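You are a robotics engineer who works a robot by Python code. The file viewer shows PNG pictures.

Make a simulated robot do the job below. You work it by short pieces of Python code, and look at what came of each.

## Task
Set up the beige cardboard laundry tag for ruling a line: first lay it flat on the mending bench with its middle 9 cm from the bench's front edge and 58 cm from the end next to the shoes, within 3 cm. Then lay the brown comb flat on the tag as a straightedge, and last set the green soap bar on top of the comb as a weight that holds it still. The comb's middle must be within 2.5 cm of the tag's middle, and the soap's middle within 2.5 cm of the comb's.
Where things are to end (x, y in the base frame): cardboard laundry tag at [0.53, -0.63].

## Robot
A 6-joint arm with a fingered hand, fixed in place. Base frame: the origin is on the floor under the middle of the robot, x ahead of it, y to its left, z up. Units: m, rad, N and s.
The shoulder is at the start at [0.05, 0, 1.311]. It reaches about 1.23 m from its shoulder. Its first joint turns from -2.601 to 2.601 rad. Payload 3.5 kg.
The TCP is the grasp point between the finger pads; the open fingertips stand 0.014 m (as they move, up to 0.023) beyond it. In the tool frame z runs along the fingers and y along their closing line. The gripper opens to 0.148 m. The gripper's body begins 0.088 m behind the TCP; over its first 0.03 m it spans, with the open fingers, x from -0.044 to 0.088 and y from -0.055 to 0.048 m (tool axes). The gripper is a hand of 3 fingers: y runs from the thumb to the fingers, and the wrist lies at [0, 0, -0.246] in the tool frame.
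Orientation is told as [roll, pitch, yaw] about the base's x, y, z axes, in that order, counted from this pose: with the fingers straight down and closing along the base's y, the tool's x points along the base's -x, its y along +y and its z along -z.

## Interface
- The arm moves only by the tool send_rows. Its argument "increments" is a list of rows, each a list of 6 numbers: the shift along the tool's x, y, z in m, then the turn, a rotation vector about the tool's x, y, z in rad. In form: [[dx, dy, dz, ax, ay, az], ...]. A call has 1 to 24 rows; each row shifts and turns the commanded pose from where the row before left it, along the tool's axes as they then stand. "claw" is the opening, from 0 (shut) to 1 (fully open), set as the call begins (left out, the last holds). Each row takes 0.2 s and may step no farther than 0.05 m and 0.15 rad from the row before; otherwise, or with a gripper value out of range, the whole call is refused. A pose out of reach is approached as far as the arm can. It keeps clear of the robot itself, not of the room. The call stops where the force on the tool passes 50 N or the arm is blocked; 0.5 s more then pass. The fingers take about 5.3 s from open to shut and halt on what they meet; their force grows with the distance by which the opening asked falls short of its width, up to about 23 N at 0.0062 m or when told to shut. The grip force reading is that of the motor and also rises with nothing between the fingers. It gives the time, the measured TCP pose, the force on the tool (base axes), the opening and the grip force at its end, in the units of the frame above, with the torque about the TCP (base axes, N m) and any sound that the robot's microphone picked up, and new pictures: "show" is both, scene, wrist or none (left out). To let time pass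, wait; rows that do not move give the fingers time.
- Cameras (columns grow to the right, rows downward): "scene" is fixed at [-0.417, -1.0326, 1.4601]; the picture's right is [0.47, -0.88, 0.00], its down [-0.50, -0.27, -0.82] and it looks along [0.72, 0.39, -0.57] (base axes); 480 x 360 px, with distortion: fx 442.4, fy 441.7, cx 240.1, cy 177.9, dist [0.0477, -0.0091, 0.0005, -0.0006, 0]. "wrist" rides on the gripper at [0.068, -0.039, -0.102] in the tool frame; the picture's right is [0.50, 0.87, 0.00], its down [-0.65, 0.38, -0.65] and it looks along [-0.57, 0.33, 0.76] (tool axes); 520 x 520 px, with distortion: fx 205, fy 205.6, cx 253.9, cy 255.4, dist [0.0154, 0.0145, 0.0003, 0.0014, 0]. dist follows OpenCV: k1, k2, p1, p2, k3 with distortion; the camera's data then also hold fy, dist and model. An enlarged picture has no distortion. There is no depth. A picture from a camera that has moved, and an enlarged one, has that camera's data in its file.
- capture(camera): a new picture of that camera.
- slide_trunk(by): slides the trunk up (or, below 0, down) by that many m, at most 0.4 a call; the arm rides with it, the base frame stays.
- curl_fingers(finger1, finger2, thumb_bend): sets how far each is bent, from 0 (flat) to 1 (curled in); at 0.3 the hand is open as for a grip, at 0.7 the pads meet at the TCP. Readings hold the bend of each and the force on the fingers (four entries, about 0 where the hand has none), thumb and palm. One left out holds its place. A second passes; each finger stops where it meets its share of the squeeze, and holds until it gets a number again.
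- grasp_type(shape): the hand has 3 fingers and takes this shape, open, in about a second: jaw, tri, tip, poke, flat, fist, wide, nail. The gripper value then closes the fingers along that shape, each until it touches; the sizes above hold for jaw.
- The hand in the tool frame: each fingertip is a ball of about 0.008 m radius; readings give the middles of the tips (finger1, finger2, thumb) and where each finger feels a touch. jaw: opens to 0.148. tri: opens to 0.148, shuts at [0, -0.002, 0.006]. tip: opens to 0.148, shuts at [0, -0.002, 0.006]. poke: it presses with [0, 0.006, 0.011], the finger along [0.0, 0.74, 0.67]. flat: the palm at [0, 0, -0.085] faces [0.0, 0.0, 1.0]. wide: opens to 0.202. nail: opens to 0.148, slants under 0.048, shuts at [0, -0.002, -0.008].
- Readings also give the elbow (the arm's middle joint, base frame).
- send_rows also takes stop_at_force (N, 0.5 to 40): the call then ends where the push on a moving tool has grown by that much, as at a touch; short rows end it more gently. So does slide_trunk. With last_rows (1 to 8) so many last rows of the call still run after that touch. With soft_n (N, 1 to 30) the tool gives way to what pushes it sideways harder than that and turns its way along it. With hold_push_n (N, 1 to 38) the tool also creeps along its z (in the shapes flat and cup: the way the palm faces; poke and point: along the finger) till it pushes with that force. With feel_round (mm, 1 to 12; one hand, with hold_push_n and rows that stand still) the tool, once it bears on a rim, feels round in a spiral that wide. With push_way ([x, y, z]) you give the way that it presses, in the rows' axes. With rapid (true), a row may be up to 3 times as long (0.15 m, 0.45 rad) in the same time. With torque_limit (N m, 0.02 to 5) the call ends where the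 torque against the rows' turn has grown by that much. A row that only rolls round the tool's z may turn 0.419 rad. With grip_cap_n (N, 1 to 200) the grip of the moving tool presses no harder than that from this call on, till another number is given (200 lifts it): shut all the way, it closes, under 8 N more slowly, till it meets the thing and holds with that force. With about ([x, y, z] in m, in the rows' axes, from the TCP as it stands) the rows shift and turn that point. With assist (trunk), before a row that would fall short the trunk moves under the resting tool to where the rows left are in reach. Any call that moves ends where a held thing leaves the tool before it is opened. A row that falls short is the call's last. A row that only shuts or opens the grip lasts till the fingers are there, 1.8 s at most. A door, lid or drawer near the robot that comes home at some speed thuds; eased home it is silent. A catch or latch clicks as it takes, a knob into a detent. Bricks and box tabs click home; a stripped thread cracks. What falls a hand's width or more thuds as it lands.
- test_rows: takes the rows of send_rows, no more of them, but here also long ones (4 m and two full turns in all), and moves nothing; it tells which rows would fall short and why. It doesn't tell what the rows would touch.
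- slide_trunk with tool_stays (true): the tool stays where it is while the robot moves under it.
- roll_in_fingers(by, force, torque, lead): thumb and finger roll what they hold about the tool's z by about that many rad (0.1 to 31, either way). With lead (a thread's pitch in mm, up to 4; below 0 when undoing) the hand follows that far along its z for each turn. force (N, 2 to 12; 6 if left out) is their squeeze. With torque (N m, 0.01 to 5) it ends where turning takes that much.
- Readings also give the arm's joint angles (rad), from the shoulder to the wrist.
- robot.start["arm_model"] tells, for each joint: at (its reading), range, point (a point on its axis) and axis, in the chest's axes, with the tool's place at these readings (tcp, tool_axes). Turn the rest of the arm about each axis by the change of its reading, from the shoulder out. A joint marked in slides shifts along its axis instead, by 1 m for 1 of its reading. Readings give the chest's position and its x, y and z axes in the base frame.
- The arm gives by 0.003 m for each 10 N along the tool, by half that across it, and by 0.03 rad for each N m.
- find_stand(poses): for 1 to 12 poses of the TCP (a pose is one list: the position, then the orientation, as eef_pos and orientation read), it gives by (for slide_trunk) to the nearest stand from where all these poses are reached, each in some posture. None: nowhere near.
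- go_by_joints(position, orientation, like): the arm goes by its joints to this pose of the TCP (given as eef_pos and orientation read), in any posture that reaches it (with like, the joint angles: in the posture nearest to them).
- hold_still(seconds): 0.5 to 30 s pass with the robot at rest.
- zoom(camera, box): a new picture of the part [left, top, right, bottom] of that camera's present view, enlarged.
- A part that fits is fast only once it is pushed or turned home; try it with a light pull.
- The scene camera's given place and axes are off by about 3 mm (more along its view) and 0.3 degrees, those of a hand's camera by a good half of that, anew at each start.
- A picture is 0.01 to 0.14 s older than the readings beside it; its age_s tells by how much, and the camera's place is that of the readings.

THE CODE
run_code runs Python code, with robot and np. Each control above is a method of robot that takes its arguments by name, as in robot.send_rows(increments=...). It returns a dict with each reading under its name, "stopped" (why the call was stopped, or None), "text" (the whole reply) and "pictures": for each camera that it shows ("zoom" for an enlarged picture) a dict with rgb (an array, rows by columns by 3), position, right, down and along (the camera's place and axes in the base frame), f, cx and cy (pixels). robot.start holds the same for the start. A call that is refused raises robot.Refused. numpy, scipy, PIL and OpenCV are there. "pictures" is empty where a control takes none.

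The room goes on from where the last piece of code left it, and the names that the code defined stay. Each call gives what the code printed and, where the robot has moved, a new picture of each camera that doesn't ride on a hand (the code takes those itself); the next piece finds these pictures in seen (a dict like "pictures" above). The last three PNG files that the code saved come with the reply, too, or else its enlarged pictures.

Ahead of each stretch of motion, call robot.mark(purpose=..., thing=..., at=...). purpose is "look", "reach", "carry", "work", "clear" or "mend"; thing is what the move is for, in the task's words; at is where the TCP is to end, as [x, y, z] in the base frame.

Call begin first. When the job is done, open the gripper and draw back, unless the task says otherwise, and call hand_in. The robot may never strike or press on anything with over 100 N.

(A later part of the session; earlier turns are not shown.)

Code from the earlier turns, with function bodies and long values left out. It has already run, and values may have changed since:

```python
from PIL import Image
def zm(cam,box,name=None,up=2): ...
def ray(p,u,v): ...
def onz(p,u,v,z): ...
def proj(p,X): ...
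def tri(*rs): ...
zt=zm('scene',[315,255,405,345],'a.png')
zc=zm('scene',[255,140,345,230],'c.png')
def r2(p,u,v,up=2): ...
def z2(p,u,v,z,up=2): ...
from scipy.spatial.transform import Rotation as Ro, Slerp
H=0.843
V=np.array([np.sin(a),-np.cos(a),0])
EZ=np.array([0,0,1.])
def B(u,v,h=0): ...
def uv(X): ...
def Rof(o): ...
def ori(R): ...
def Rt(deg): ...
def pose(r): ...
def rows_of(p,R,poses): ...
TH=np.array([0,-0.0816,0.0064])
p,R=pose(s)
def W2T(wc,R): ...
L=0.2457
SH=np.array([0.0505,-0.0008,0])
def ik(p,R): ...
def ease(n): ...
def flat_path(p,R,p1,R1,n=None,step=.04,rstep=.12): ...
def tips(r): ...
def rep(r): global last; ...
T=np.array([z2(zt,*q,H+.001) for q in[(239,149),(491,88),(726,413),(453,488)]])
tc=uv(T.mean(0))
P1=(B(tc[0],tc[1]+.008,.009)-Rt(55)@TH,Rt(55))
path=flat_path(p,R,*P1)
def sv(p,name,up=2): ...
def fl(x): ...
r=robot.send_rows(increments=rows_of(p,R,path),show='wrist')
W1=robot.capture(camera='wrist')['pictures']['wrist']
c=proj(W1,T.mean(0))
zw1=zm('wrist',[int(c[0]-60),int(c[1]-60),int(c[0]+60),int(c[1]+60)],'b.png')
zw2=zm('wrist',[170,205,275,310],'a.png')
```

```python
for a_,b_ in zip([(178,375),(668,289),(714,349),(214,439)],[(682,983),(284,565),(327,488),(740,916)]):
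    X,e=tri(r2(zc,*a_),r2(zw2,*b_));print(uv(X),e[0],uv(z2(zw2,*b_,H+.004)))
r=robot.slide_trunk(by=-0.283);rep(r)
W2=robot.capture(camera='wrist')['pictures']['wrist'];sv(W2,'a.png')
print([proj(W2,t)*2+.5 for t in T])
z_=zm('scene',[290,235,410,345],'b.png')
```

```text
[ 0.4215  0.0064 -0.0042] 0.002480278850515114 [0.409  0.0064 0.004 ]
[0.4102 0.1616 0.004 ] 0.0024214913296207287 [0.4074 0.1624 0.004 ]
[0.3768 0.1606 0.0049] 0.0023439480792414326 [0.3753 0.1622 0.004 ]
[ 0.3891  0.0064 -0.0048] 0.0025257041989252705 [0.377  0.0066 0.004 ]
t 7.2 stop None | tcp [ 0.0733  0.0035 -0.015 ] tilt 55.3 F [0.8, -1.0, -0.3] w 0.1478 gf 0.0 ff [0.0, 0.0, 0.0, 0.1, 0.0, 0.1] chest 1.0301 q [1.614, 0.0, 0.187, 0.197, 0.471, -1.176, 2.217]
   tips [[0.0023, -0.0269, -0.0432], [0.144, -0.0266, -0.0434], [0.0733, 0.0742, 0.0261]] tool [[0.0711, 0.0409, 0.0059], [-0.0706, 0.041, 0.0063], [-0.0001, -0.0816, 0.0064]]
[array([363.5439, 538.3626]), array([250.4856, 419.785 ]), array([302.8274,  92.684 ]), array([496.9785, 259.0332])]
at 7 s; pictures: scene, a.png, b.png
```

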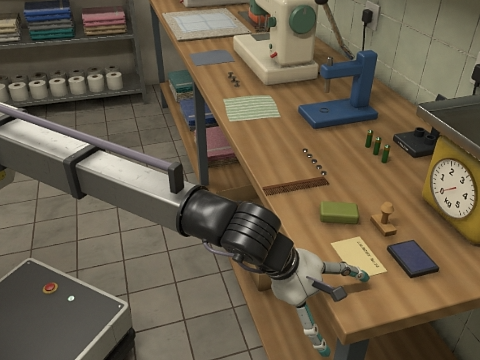

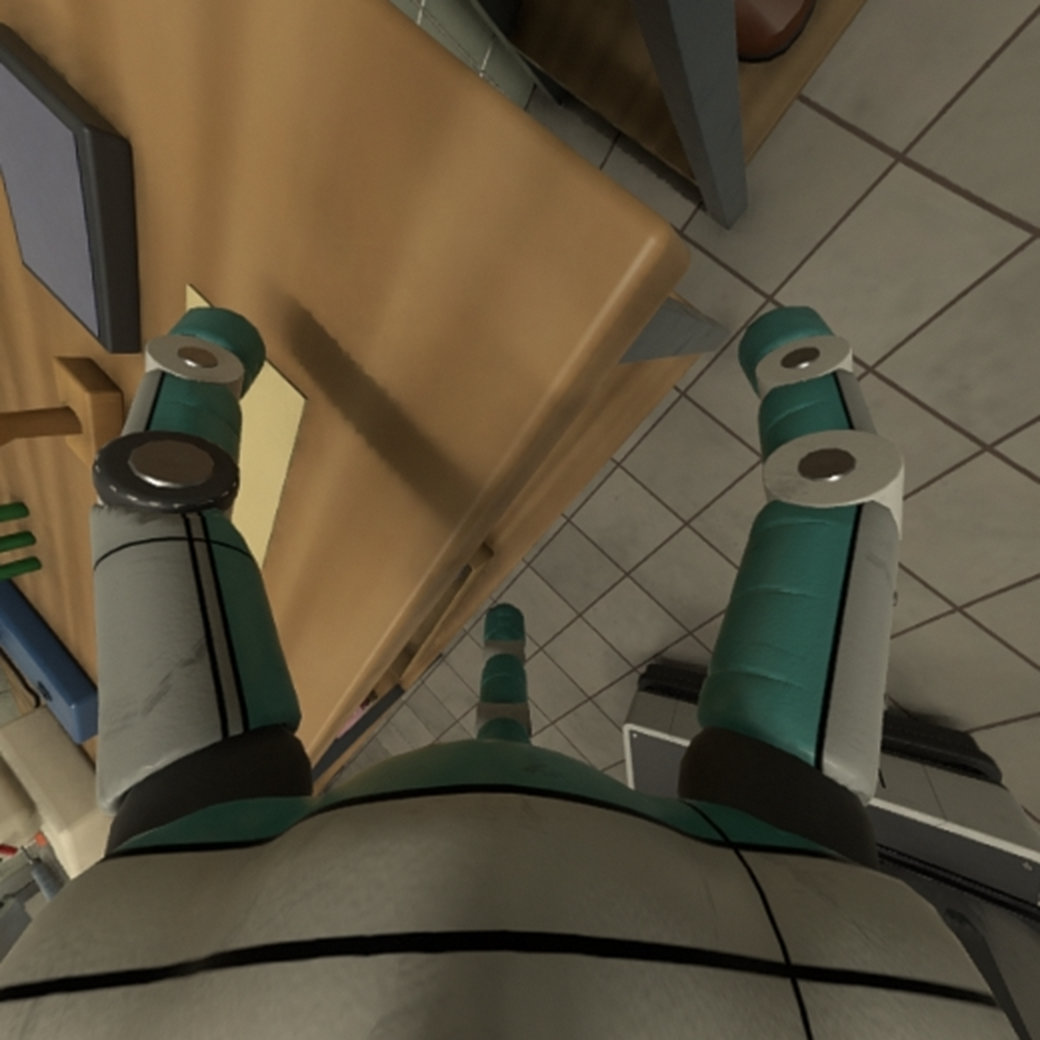

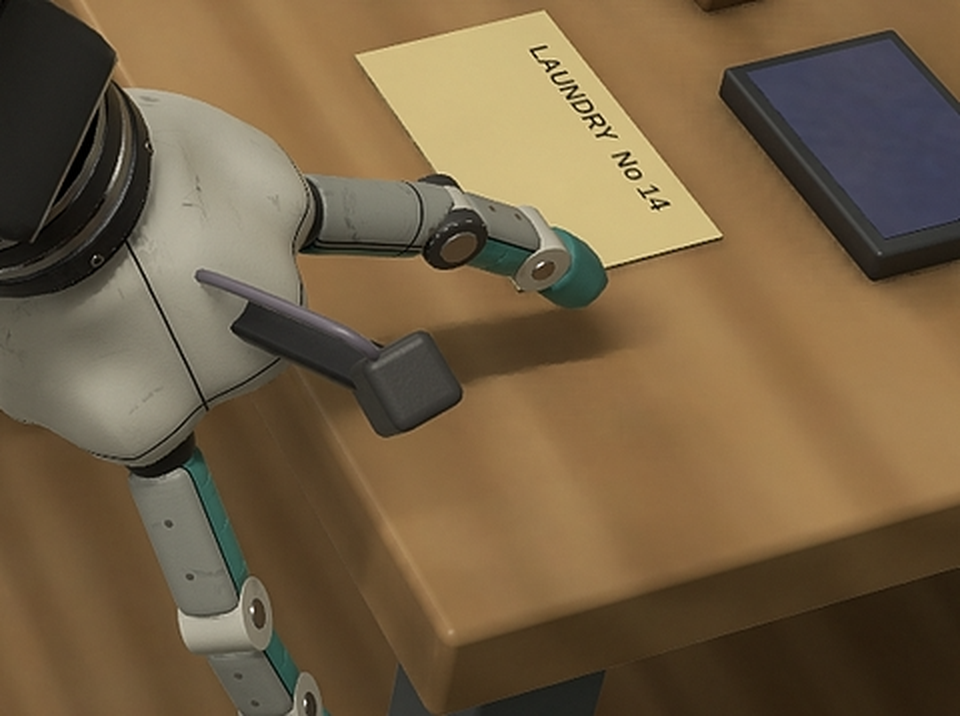

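```python
print(r['text'])
T=np.array([z2(z_,*q,H+.001) for q in[(355,56),(545,11),(723,236)]]);print(uv(T),uv((T[0]+T[2])/2))
print(uv(z2(W2,188,284,H+.001)),uv(z2(W2,306,399,H+.001)))
X,e=tri(r2(z_,723,236),r2(W2,188,284));print(uv(X),e)
z3=zm('scene',[290,235,410,345],'a.png')
z4=zm('scene',[240,120,480,300],'b.png')
z5=zm('wrist',[70,130,230,290],'c.png')
```

```text
clock: 7.2
eef_pos: [0.1113, -0.9231, 0.828]
orientation: [-0.605, -0.001, 0.784]
contact_force: [0.8, -1.0, -0.3]
ft_torque: [-0.02, 0.01, -0.01]
grip_width: 0.1478
grip_force: 0.0
shape: jaw
bend: [0.3, 0.3, 0.3]
finger forces: [0.0, 0.0, 0.0, 0.1, 0.0, 0.1]
fingertips: [[0.0711, 0.0409, 0.0059], [-0.0706, 0.041, 0.0063], [-0.0001, -0.0816, 0.0064]]
joint angles: [1.614, 0.0, 0.187, 0.197, 0.471, -1.176, 2.217]
elbow: [0.018, -0.7262, 1.0284]
trunk travel left (down, up): [-0.543, 0.427]
chest position: [0.0, 0.0001, 1.0301]
chest axes: [[1.0, 0.0, 0.0], [0.0, 1.0, 0.0002], [0.0, -0.0002, 1.0]]
[[0.1971 0.0719 0.001 ]
 [0.1982 0.1379 0.001 ]
 [0.0988 0.139  0.001 ]] [0.1479 0.1054 0.001 ]
[0.0972 0.1402 0.001 ] [0.0962 0.0758 0.001 ]
[0.0965 0.1376 0.0028] [np.float64(0.0007584463635580339), np.float64(0.000758446363558053)]
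at 7 s; pictures: a.png, b.png, c.png
```

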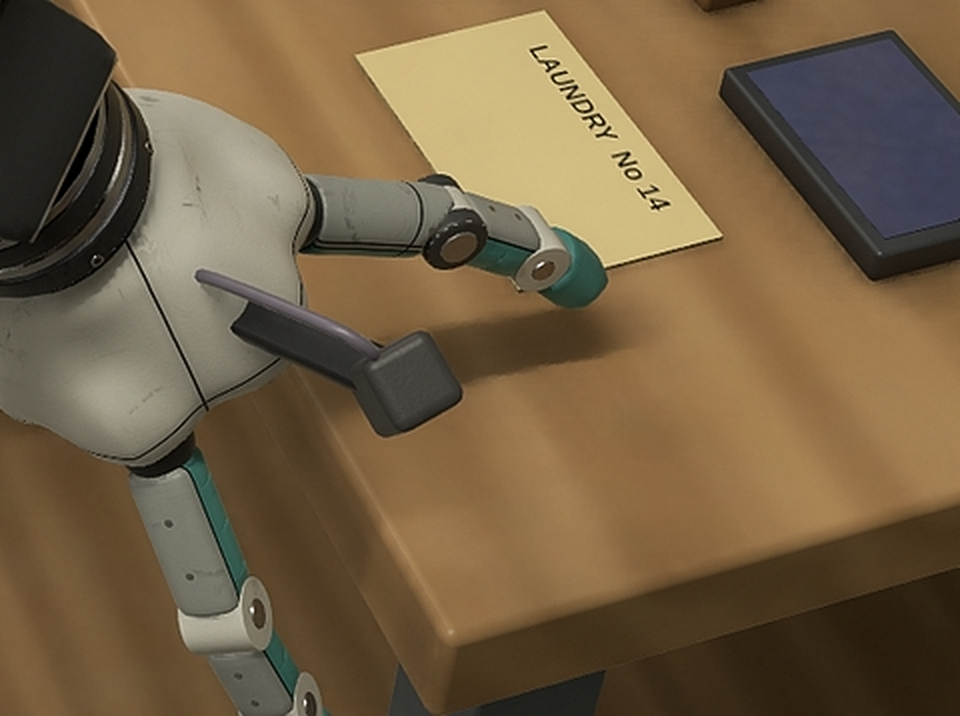

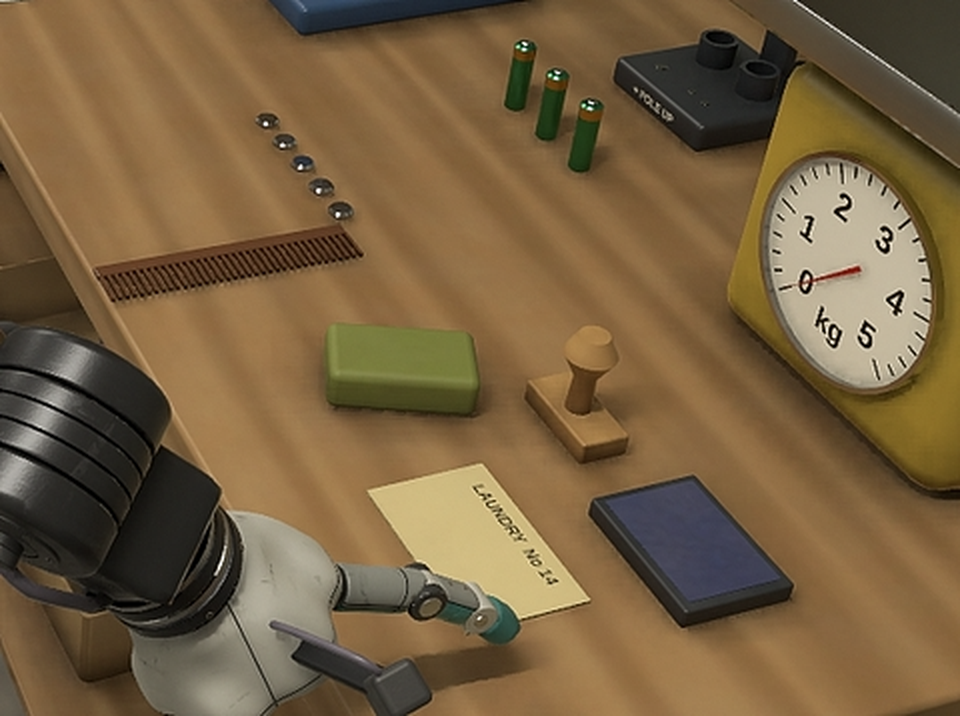

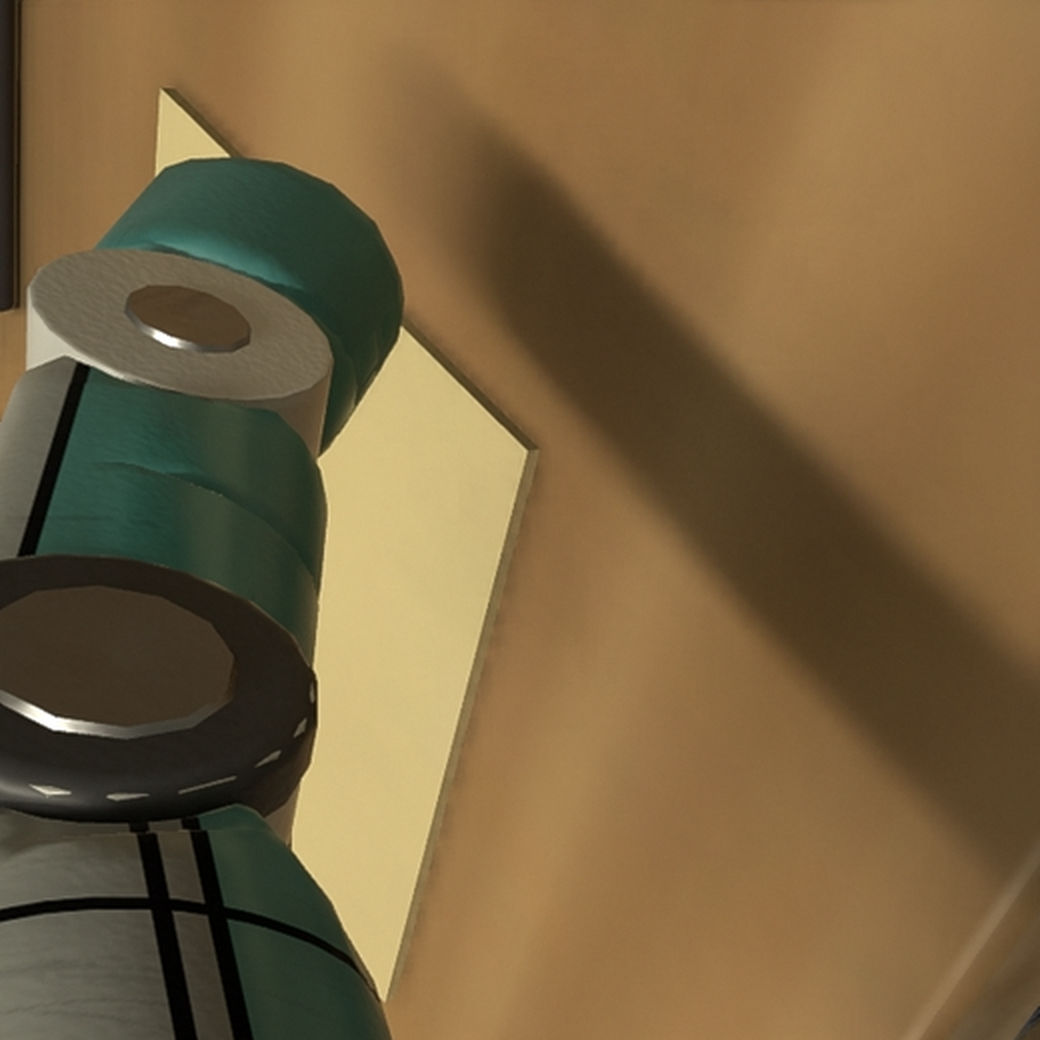

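```python
from scipy.optimize import brentq
def thumb_pose(r,u,v,h,wz=None):
    p,R=pose(r);th=np.array(r['fingertips'][2])
    if wz is None: wz=(p-R[:,2]*L)[2]
    f=lambda d: wz+(Rt(d)@(th+[0,0,L]))[2]-H-h
    d=brentq(f,20,100);return B(u,v,h)-Rt(d)@th,Rt(d)
robot.mark(purpose='reach',thing='cardboard laundry tag',at=fl(B(.147,.114,.009)-Rt(68.5)@[0,-.109,-.012]))
r=robot.grasp_type(shape='wide');rep(r);print(r['bend'])
P=thumb_pose(r,.147,.114,.019)
path=flat_path(*pose(r),*P,step=.02,rstep=.05)
ft=np.array(r['fingertips'])
for q,Q in path: print(uv(ft@Q.T+q).round(3).tolist())
if max(uv(ft@Q.T+q)[:2,1].max() for q,Q in path)<-.018:
    r=robot.send_rows(increments=rows_of(*pose(r),path));rep(r)
W3=robot.capture(camera='wrist')['pictures']['wrist'];sv(W3,'a.png')
z_=zm('scene',[280,225,410,345],'b.png')
```

```text
t 8.1 stop None | tcp [ 0.0735  0.0035 -0.015 ] tilt 55.4 F [0.4, -0.2, -0.1] w 0.2003 gf 0.0 ff [0.0, 0.1, 0.1, 0.0, 0.0, 0.0] chest 1.03 q [1.614, 0.0, 0.187, 0.199, 0.471, -1.176, 2.217]
   tips [[-0.0211, -0.0473, -0.0363], [0.1678, -0.0471, -0.0367], [0.0732, 0.0855, 0.0574]] tool [[0.0947, 0.0537, -0.0112], [-0.0942, 0.0541, -0.011], [0.0001, -0.1086, -0.013]]
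[0.06, 0.06, 0.0]
[[-0.016, -0.046, -0.037], [0.173, -0.046, -0.038], [0.078, 0.087, 0.055]]
[[-0.003, -0.044, -0.04], [0.186, -0.044, -0.041], [0.092, 0.093, 0.047]]
[[0.016, -0.041, -0.044], [0.205, -0.041, -0.044], [0.11, 0.1, 0.038]]
[[0.034, -0.037, -0.046], [0.223, -0.037, -0.047], [0.129, 0.107, 0.028]]
[[0.047, -0.034, -0.048], [0.236, -0.035, -0.049], [0.142, 0.112, 0.021]]
[[0.052, -0.033, -0.049], [0.241, -0.034, -0.049], [0.147, 0.114, 0.019]]
t 9.8 stop None | tcp [ 0.1479  0.0214 -0.0387] tilt 65.1 F [0.1, 0.0, -0.2] w 0.2018 gf 0.0 ff [0.0, 0.0, 0.0, 0.0, 0.1, 0.0] chest 1.0279 q [1.506, 0.0, 0.18, 0.192, 0.297, -1.25, 2.372]
   tips [[0.053, -0.0331, -0.0503], [0.2426, -0.0339, -0.0514], [0.148, 0.1144, 0.0189]] tool [[0.0948, 0.0545, -0.0124], [-0.0948, 0.0554, -0.0118], [0.0001, -0.1086, -0.013]]
at 10 s; pictures: scene, a.png, b.png
```

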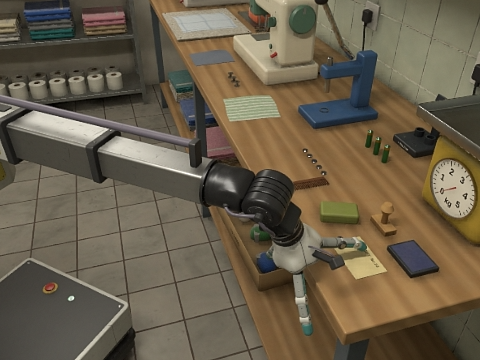

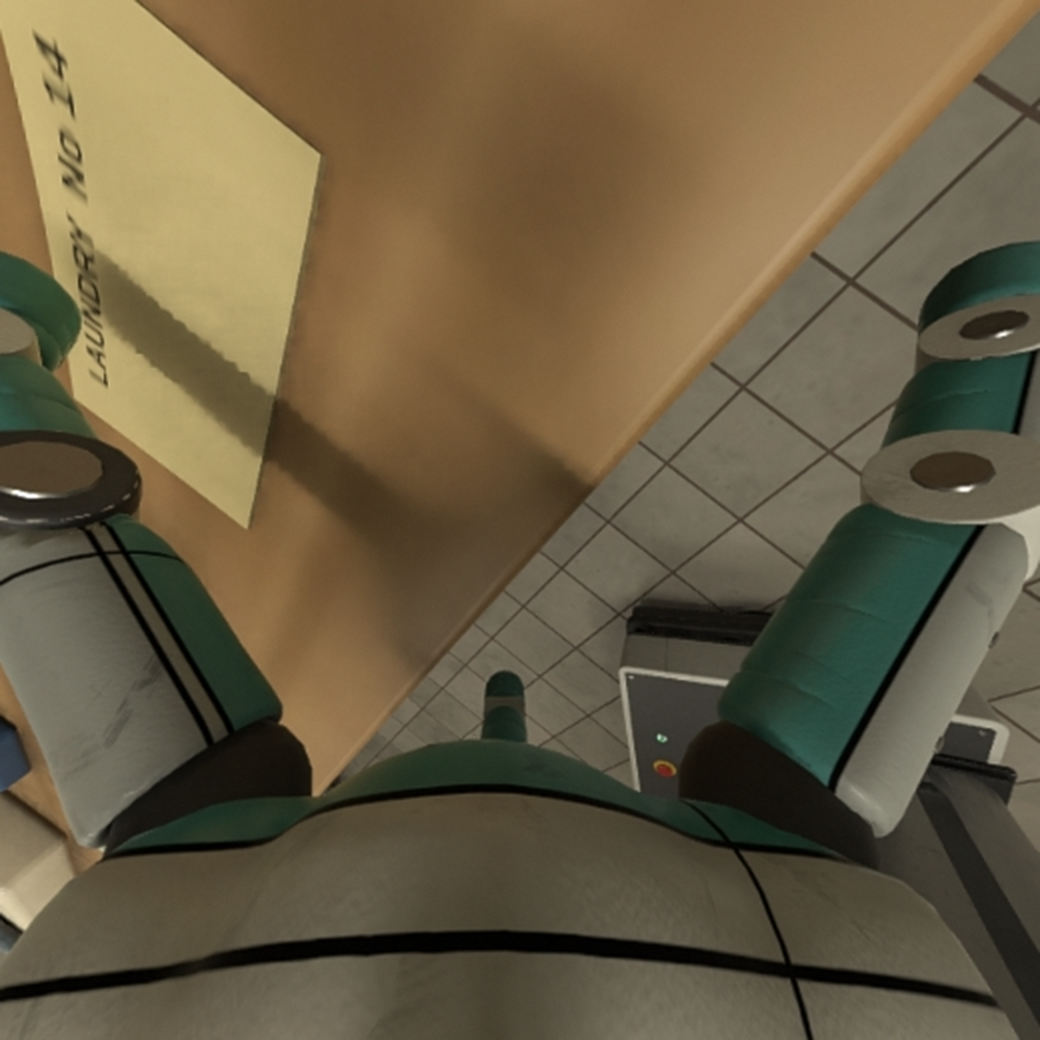

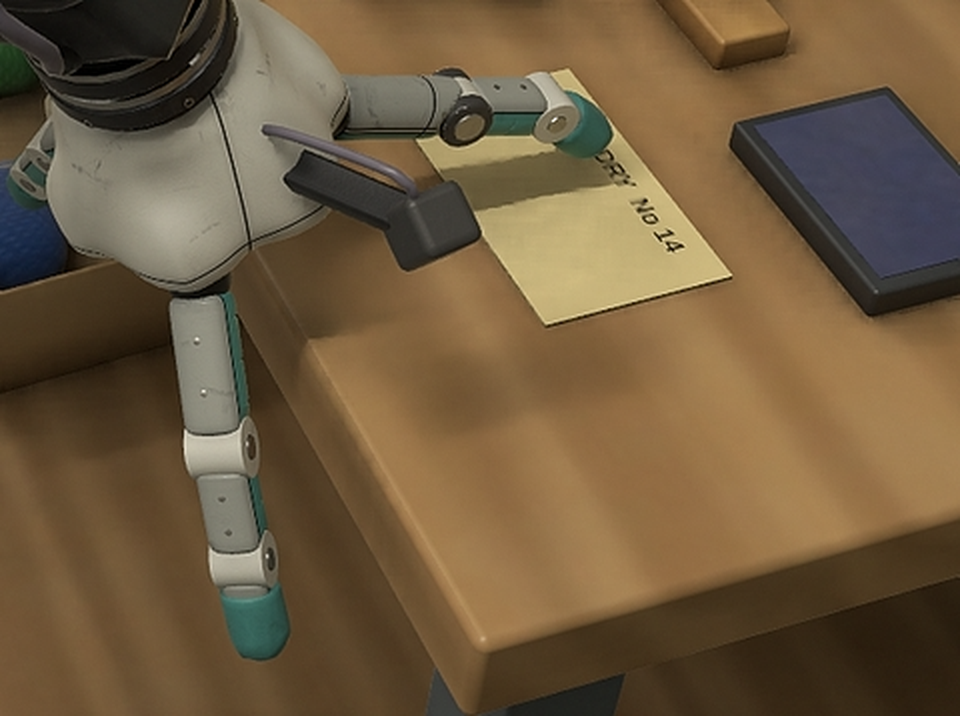

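```python
for a_,b_ in [((546,324),(320,154))]:
    X,e=tri(r2(z_,*a_),r2(W3,*b_));print(uv(X),e)
print(uv(z2(W3,320,154,H+.001)),uv(z2(W3,248,528,H+.001)),[uv(z2(W3,*q,H-.004)) for q in[(1036,18),(597,485),(340,778)]])
print(uv(tri(r2(W2,305,399),r2(W3,320,154))[0]))
p,R=pose(r)
r=robot.send_rows(increments=rows_of(p,R,[(p-EZ*.0015*i,R) for i in range(1,12)]),stop_at_force=2.5);rep(r);print(r['text'])
```

```text
[0.0961 0.072  0.0036] [np.float64(4.884964461462213e-05), np.float64(4.884964461454935e-05)]
[0.0967 0.0743 0.001 ] [0.1904 0.0729 0.001 ] [array([ 0.0499,  0.0042, -0.004 ]), array([ 0.1141,  0.0048, -0.004 ]), array([ 0.3041,  0.0028, -0.004 ])]
[0.0968 0.0758 0.0004]
t 10.6 stop None | tcp [ 0.1488  0.021  -0.0392] tilt 65.5 F [-0.4, 0.1, 0.5] w 0.2018 gf 0.0 ff [0.0, 0.1, 0.0, 0.1, 0.1, 0.0] chest 1.0279 q [1.504, 0.0, 0.182, 0.192, 0.293, -1.257, 2.374]
   tips [[0.054, -0.0336, -0.0508], [0.2436, -0.0345, -0.0511], [0.1487, 0.1145, 0.0176]] tool [[0.0948, 0.0545, -0.0124], [-0.0948, 0.0554, -0.0118], [0.0001, -0.1086, -0.013]]
clock: 10.6
eef_pos: [0.1771, -0.8821, 0.8038]
orientation: [-0.427, -0.003, 0.787]
contact_force: [-0.4, 0.1, 0.5]
ft_torque: [0.02, 0.0, -0.02]
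grip_width: 0.2018
grip_force: 0.0
shape: wide
bend: [0.05, 0.05, 0.0]
finger forces: [0.0, 0.1, 0.0, 0.1, 0.1, 0.0]
fingertips: [[0.0948, 0.0545, -0.0124], [-0.0948, 0.0554, -0.0118], [0.0001, -0.1086, -0.013]]
joint angles: [1.504, 0.0, 0.182, 0.192, 0.293, -1.257, 2.374]
elbow: [0.0981, -0.712, 1.0269]
out of reach, approached as far as the arm can: row 3 (row 3: the arm can't take that pose from this posture; short by 0.004 m and 0.0 rad)
joints allow a turn about the tool's z of: [0.524, -5.236]
trunk travel left (down, up): [-0.543, 0.427]
chest position: [-0.001, -0.0002, 1.0279]
chest axes: [[1.0, 0.0, 0.0], [0.0, 1.0, 0.0001], [0.0, -0.0001, 1.0]]
at 11 s; pictures: scene
```

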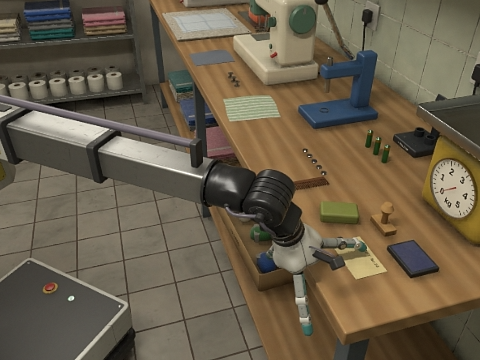

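```python
r=robot.slide_trunk(by=-0.014,stop_at_force=2.5);rep(r);print(r['text'])
W3=robot.capture(camera='wrist')['pictures']['wrist'];sv(W3,'a.png')
z_=zm('scene',[320,225,400,285],'b.png')
```

```text
t 12.1 stop None | tcp [ 0.1476  0.0204 -0.0522] tilt 65.5 F [0.7, 0.2, 1.1] w 0.2018 gf 0.1 ff [0.0, 0.1, 0.0, 0.1, 0.9, 0.0] chest 1.0141 q [1.504, 0.0, 0.182, 0.192, 0.295, -1.257, 2.374]
   tips [[0.0527, -0.034, -0.0638], [0.2423, -0.0351, -0.0642], [0.1474, 0.1149, 0.0066]] tool [[0.0948, 0.0545, -0.0124], [-0.0948, 0.0554, -0.0118], [0.0002, -0.1103, -0.0143]]
clock: 12.1
eef_pos: [0.1758, -0.8826, 0.7908]
orientation: [-0.428, -0.003, 0.788]
contact_force: [0.7, 0.2, 1.1]
ft_torque: [-0.05, -0.05, -0.04]
grip_width: 0.2018
grip_force: 0.1
shape: wide
bend: [0.05, 0.05, 0.0]
finger forces: [0.0, 0.1, 0.0, 0.1, 0.9, 0.0]
fingertips: [[0.0948, 0.0545, -0.0124], [-0.0948, 0.0554, -0.0118], [0.0002, -0.1103, -0.0143]]
touch: [-, -, [0.0002, -0.1068, -0.0075]]
joint angles: [1.504, 0.0, 0.182, 0.192, 0.295, -1.257, 2.374]
elbow: [0.0968, -0.7144, 1.0139]
trunk travel left (down, up): [-0.529, 0.441]
chest position: [0.0005, 0.0001, 1.0141]
chest axes: [[1.0, 0.0, 0.0], [0.0, 1.0, 0.0], [0.0, 0.0, 1.0]]
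at 12 s; pictures: scene, a.png, b.png
```

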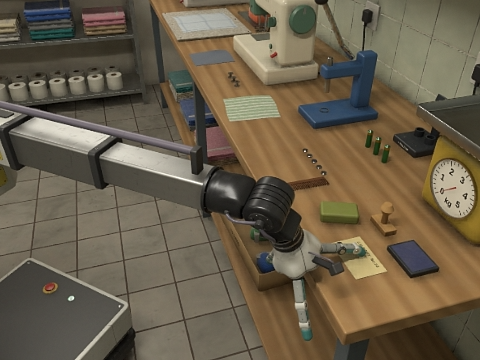

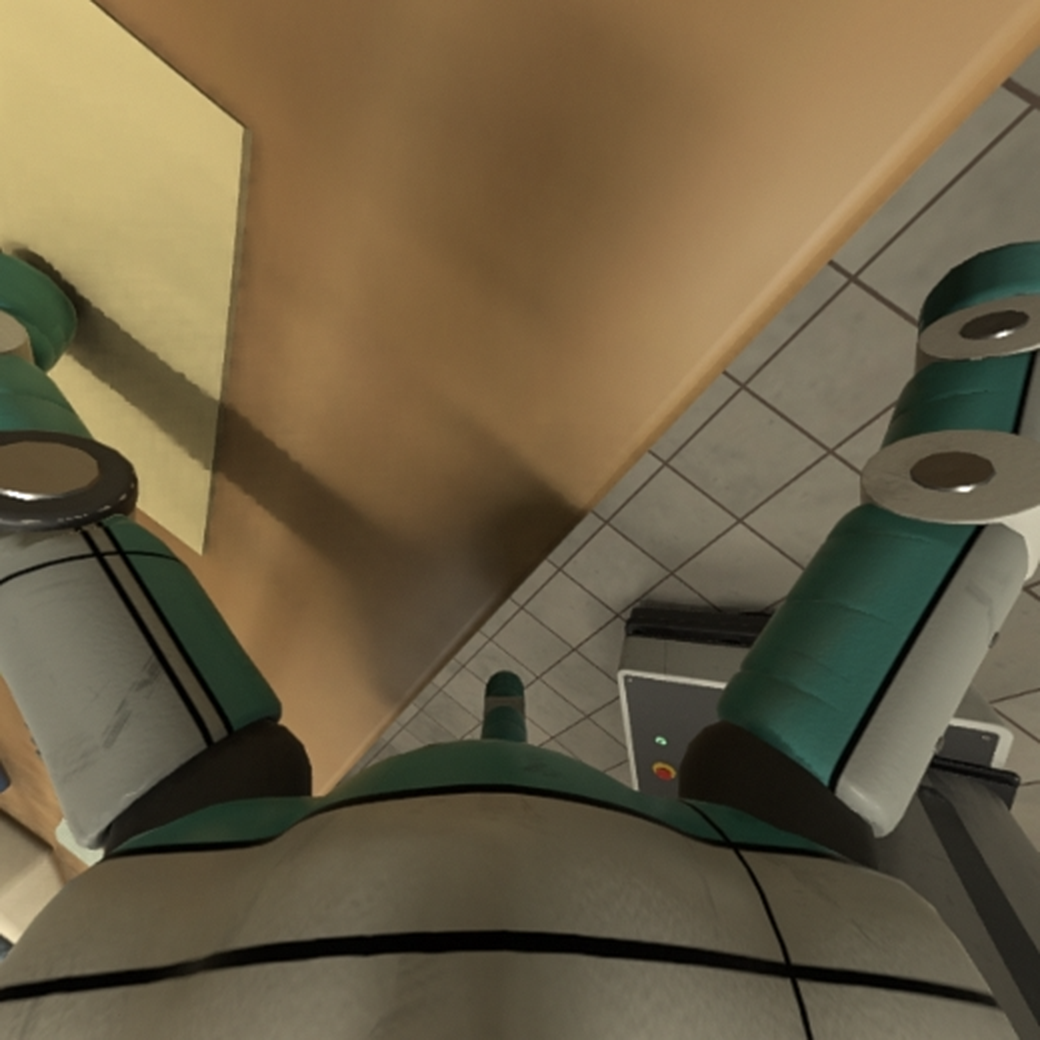

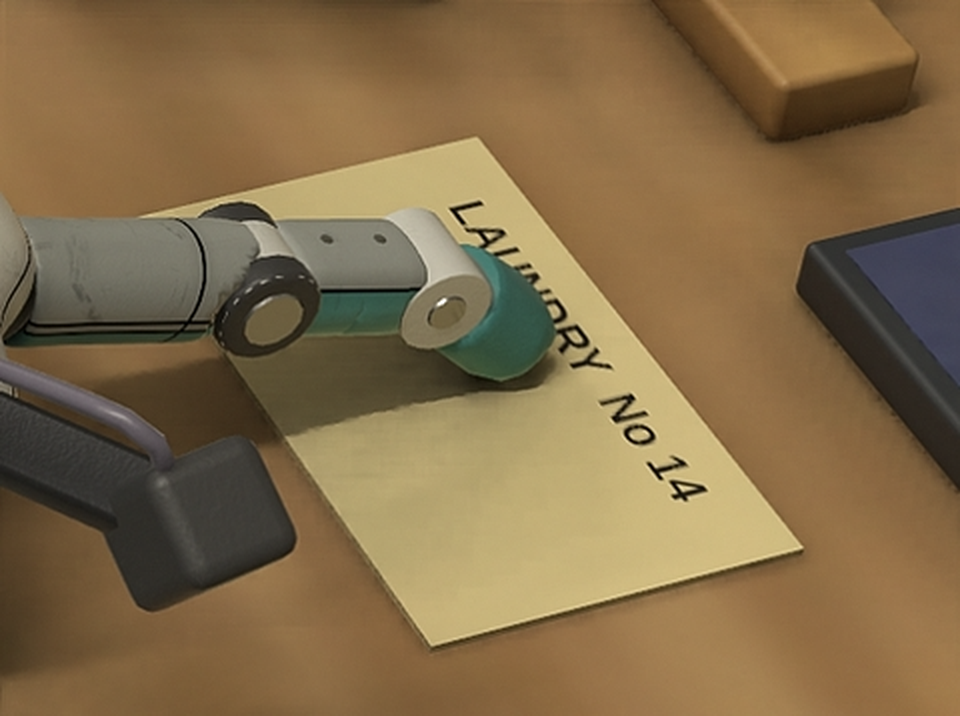

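```python
HT=H-.001
print(uv(z2(W3,244,128,HT)),uv(z2(W3,202,554,HT)),[uv(z2(W3,*q,H-.006)) for q in[(1036,46),(587,511),(335,787)]])
p,R=pose(r);t0=tips(r)[2]
path=[thumb_pose(r,t0[0],t0[1]-.093*e,t0[2]-.002*min(1,(i+1)/2)) for i,e in enumerate(ease(14))]
robot.mark(purpose='work',thing='cardboard laundry tag',at=fl(path[-1][0]))
r=robot.send_rows(increments=rows_of(p,R,path));rep(r);print([l for l in r['text'].split('\n') if 'reach' in l or 'touch' in l])
W4=robot.capture(camera='wrist')['pictures']['wrist'];sv(W4,'a.png')
z_=zm('scene',[280,235,380,315],'b.png')
```

```text
[ 0.0972  0.0768 -0.001 ] [ 0.1943  0.0755 -0.001 ] [array([ 0.055,  0.005, -0.006]), array([ 0.1134,  0.0053, -0.006 ]), array([ 0.2801,  0.0042, -0.006 ])]
t 15.2 stop None | tcp [ 0.1466 -0.0719 -0.0522] tilt 65.8 F [0.4, -0.8, 3.2] w 0.2017 gf 0.1 ff [0.0, 0.1, 0.0, 0.0, 2.8, 0.1] chest 1.0142 q [1.585, 0.0, 0.147, 0.159, 0.311, -1.278, 2.293]
   tips [[0.0517, -0.1265, -0.063], [0.2413, -0.1274, -0.0645], [0.1469, 0.0219, 0.0051]] tool [[0.0948, 0.0545, -0.0124], [-0.0948, 0.0554, -0.0118], [0.0, -0.1091, -0.0137]]
['touch: [-, -, [0.0001, -0.1063, -0.0082]]']
at 15 s; pictures: scene, a.png, b.png
```

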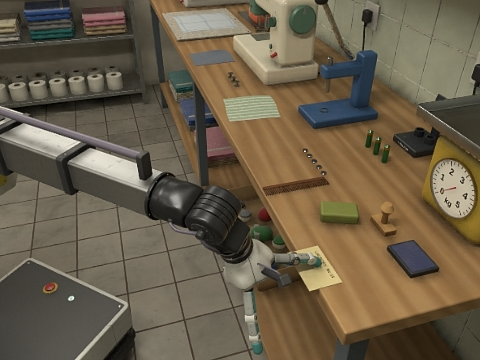

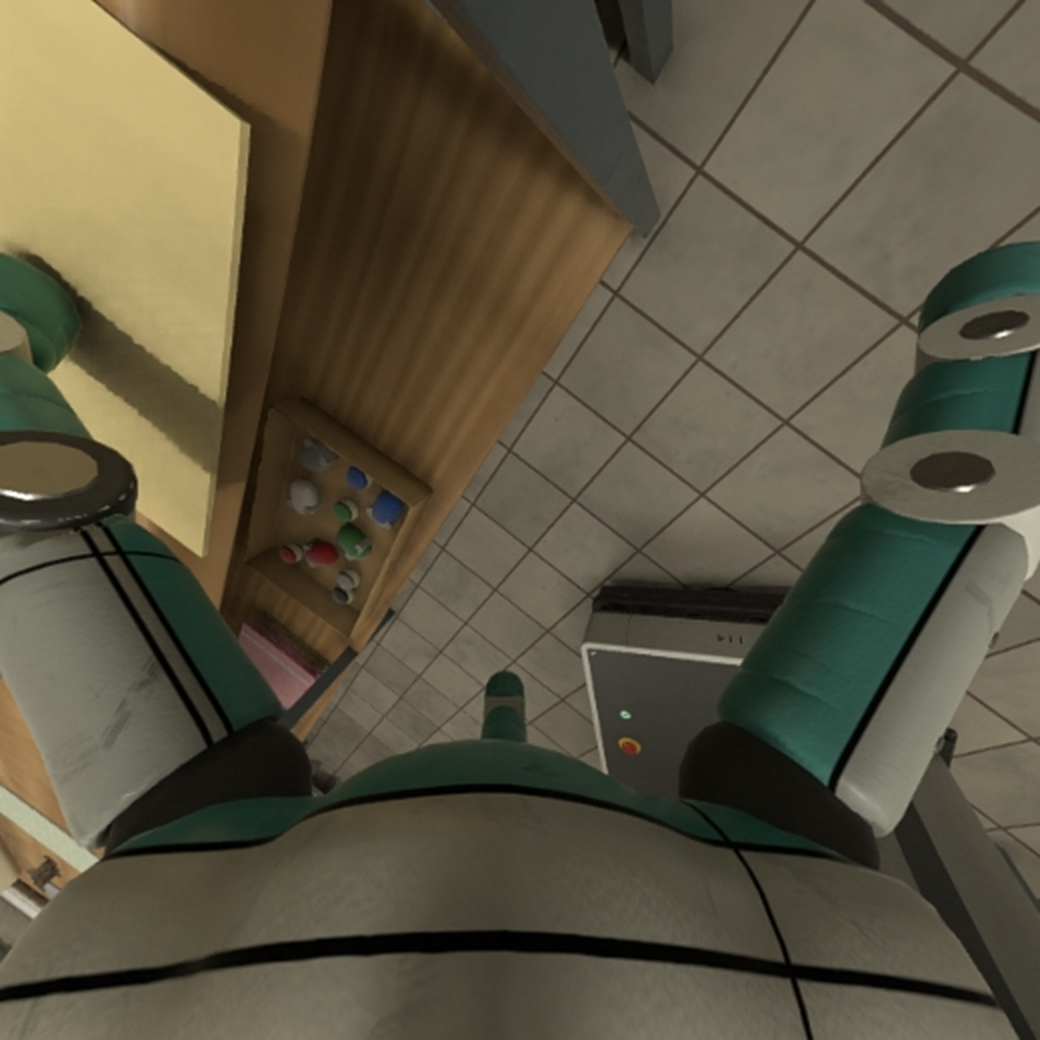

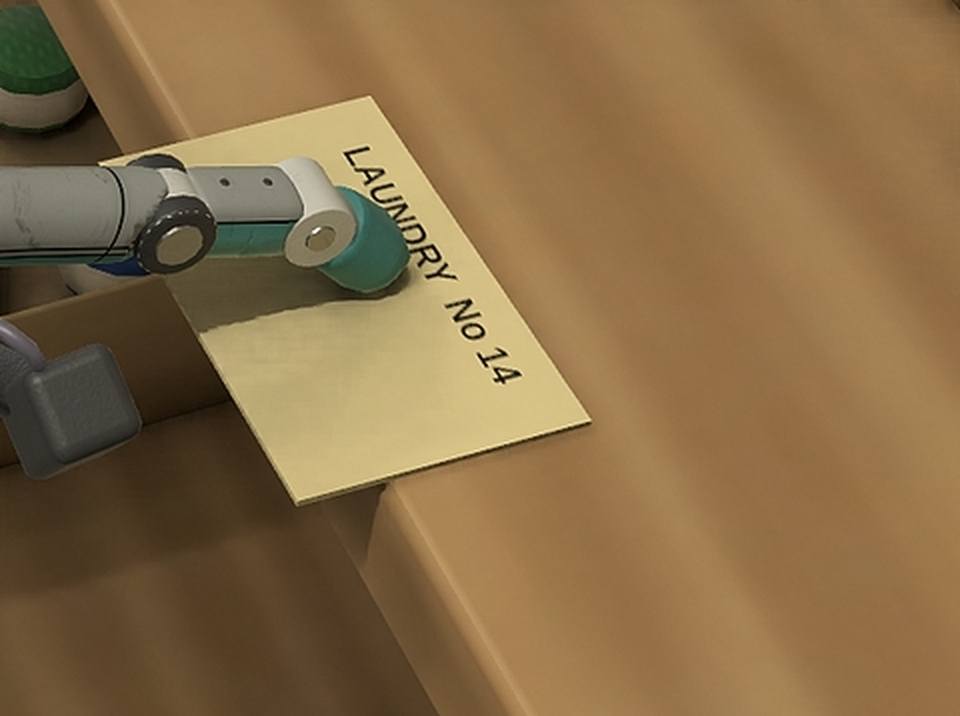

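```python
print(uv(z2(W4,242,124,HT-.0005)),uv(z2(W4,202,554,HT-.0005)))
def go(path,**k):
    r=robot.send_rows(increments=rows_of(*pose(last),path),**k);rep(r)
    x=[l for l in r['text'].split('\n') if 'reach' in l or 'touch' in l or 'sound' in l]
    if x: print('   ',x)
    return r
def trunk(by,**k):
    r=robot.slide_trunk(by=float(by),**k);rep(r)
    x=[l for l in r['text'].split('\n') if 'reach' in l or 'touch' in l or 'sound' in l]
    if x: print('   ',x)
    return r
def wr(name='a.png'):
    p=robot.capture(camera='wrist')['pictures']['wrist'];sv(p,name);return p
robot.mark(purpose='reach',thing='cardboard laundry tag',at=fl(B(.146,-.014,-.005)))
t0=tips(last)[2]
go([thumb_pose(last,t0[0],t0[1],t0[2]+d) for d in(.003,.009,.02)])
path=flat_path(*pose(last),B(.146,-.052,0),Rt(8),n=16)
print(robot.test_rows(increments=rows_of(*pose(last),path))['text'])
go(path,claw=0.19)
if tips(last)[:,1].max()<-.03:
    trunk(-.005-uv(pose(last)[0])[2])
W5=wr();z_=zm('scene',[260,225,380,315],'b.png')
```

```text
[ 0.0967 -0.016  -0.0015] [ 0.1926 -0.0182 -0.0015]
t 16.3 stop None | tcp [ 0.1479 -0.067  -0.0417] tilt 60.8 F [0.6, -0.5, 0.0] w 0.2003 gf 0.1 ff [0.0, 0.0, 0.0, 0.1, 0.0, 0.1] chest 1.0163 q [1.599, 0.0, 0.143, 0.154, 0.387, -1.23, 2.258]
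   tips [[0.053, -0.1204, -0.0576], [0.2426, -0.1212, -0.0582], [0.1482, 0.0208, 0.0231]] tool [[0.0948, 0.0545, -0.0124], [-0.0948, 0.0554, -0.0118], [-0.0003, -0.1082, -0.0138]]
every row is in reach
fingertips at the last pose, as now bent (base frame): [[0.042, -0.885, 0.929], [0.177, -0.751, 0.928], [0.124, -0.832, 1.09]]
t 19.9 stop None | tcp [ 0.1459 -0.0546  0.1385] tilt 8.1 F [-0.6, -0.1, 0.4] w 0.0374 gf 0.1 ff [0.1, 0.0, 0.1, 0.0, 0.0, 0.0] chest 1.0166 q [1.723, 0.0, 0.108, 0.119, 1.398, -0.944, 1.672]
   tips [[0.1273, -0.0528, 0.1269], [0.1646, -0.0522, 0.1271], [0.1463, -0.0457, 0.1636]] tool [[0.0186, 0.0113, 0.0034], [-0.0187, 0.0109, 0.0039], [-0.0003, -0.0261, 0.0053]]
t 22.1 stop None | tcp [ 0.1459 -0.0535 -0.0057] tilt 8.1 F [0.0, 0.0, 0.5] w 0.0384 gf 0.1 ff [0.0, 0.0, 0.0, 0.0, 0.0, 0.2] chest 0.8708 q [1.721, 0.0, 0.108, 0.119, 1.398, -0.942, 1.672]
   tips [[0.1228, -0.0493, -0.0199], [0.1694, -0.05, -0.0195], [0.1463, -0.0431, 0.0203]] tool [[0.0231, 0.0135, 0.0062], [-0.0235, 0.0131, 0.0054], [-0.0004, -0.0272, 0.0067]]
at 22 s; pictures: scene, a.png, b.png
```

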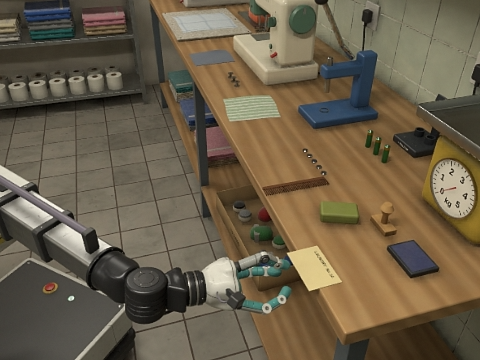

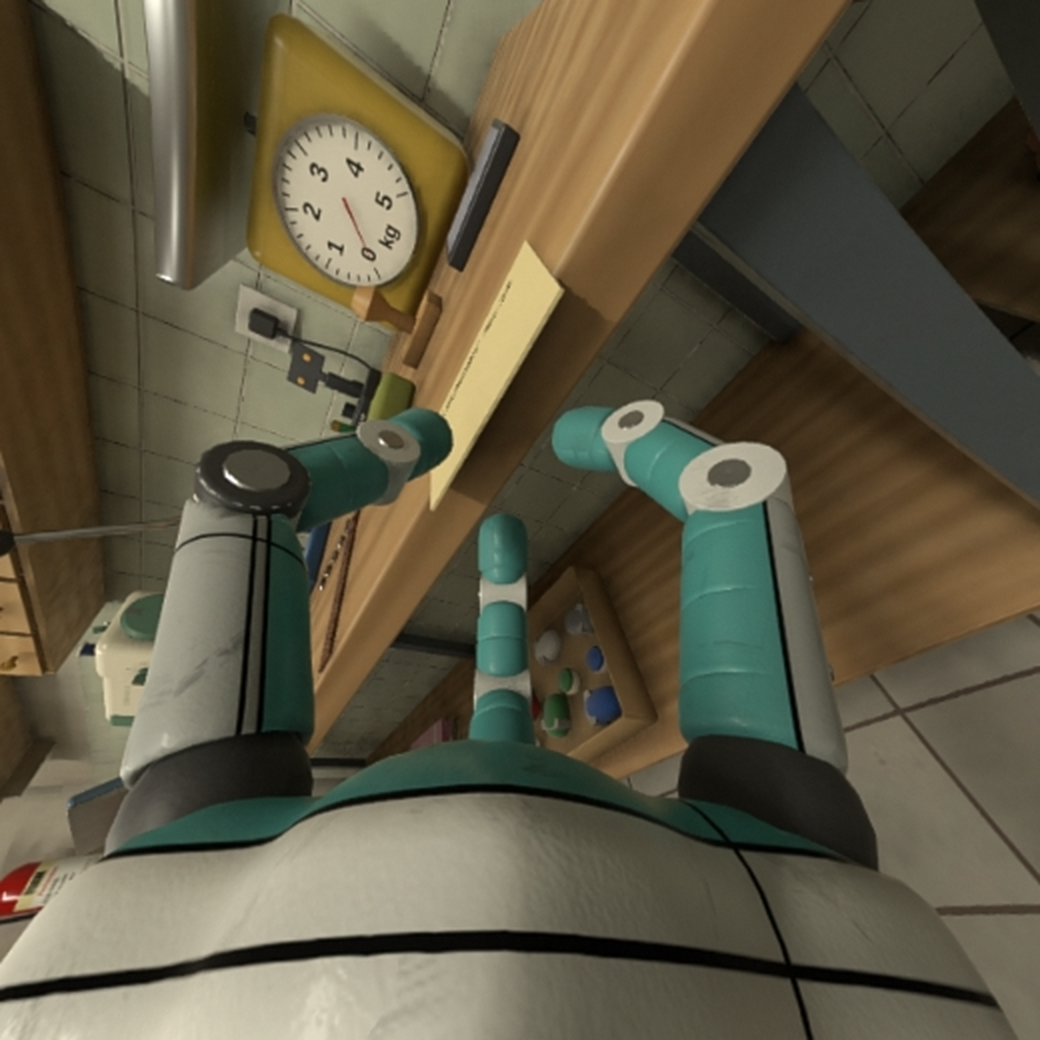

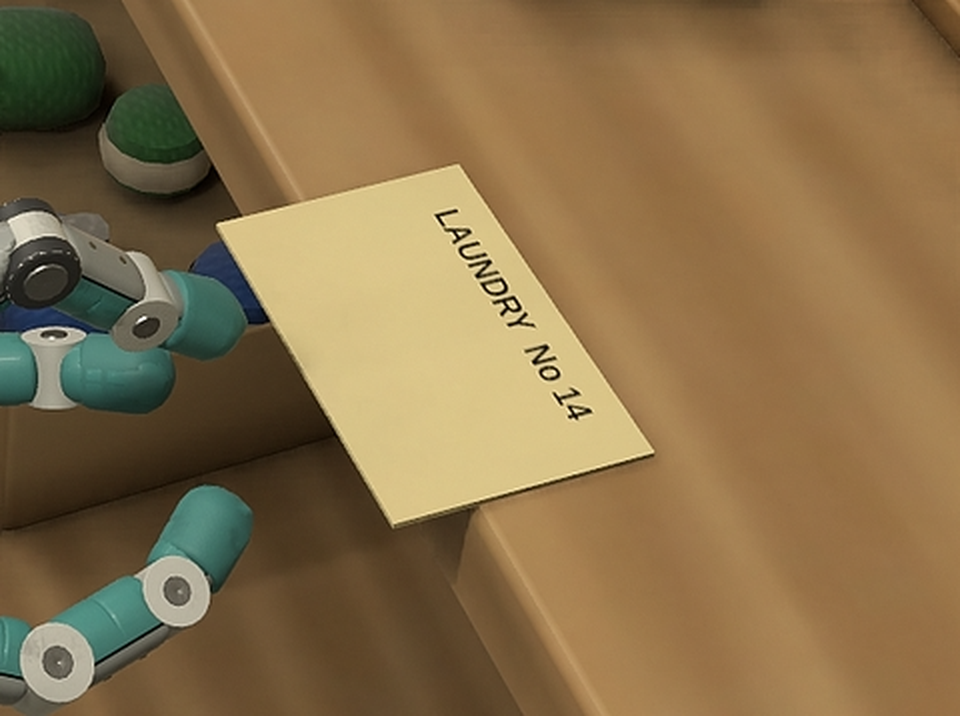

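```python
for a_,b_ in [((242,124),(563,288)),((202,554),(431,509))]:
    X,e=tri(r2(W4,*a_),r2(W5,*b_));print(uv(X),e)
p,R=pose(last)
go([(p+V*.0412*e,R) for e in ease(6)])
go([pose(last)],claw=0,grip_cap_n=8)
W6=wr();z_=zm('scene',[260,225,380,315],'b.png');zm('wrist',[170,130,340,300],'c.png');
```

```text
[ 0.0961 -0.0187  0.0011] [np.float64(0.00020055040380448656), np.float64(0.00020055040380429805)]
[ 0.195  -0.0177 -0.0006] [np.float64(0.001958118342243348), np.float64(0.0019581183422433023)]
t 23.6 stop None | tcp [ 0.1462 -0.0117 -0.0054] tilt 8.1 F [0.2, -0.5, 0.4] w 0.0384 gf 0.1 ff [0.1, 0.0, 0.0, 0.0, 0.1, 0.0] chest 0.8707 q [1.672, 0.0, 0.12, 0.131, 1.391, -0.895, 1.682]
   tips [[0.123, -0.0074, -0.0196], [0.1696, -0.0081, -0.0192], [0.1466, -0.0012, 0.0206]] tool [[0.0231, 0.0135, 0.0062], [-0.0235, 0.0131, 0.0054], [-0.0004, -0.0272, 0.0067]]
t 25.9 stop None | tcp [ 0.1462 -0.0126 -0.0061] tilt 8.0 F [-1.0, 0.9, 1.5] w 0.0026 gf 8.0 ff [0.0, 0.0, 0.0, 0.1, 8.4, 0.0] chest 0.8708 q [1.674, 0.0, 0.12, 0.131, 1.393, -0.895, 1.681]
   tips [[0.1399, -0.0076, -0.0098], [0.1527, -0.0081, -0.0105], [0.1466, -0.0051, 0.0035]] tool [[0.0063, 0.003, 0.0055], [-0.0065, 0.0037, 0.005], [-0.0004, -0.0105, 0.0061]]
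    ['touch: [-, -, [0.0005, -0.0049, 0.0063]]']
at 26 s; pictures: scene, a.png, b.png, c.png
```

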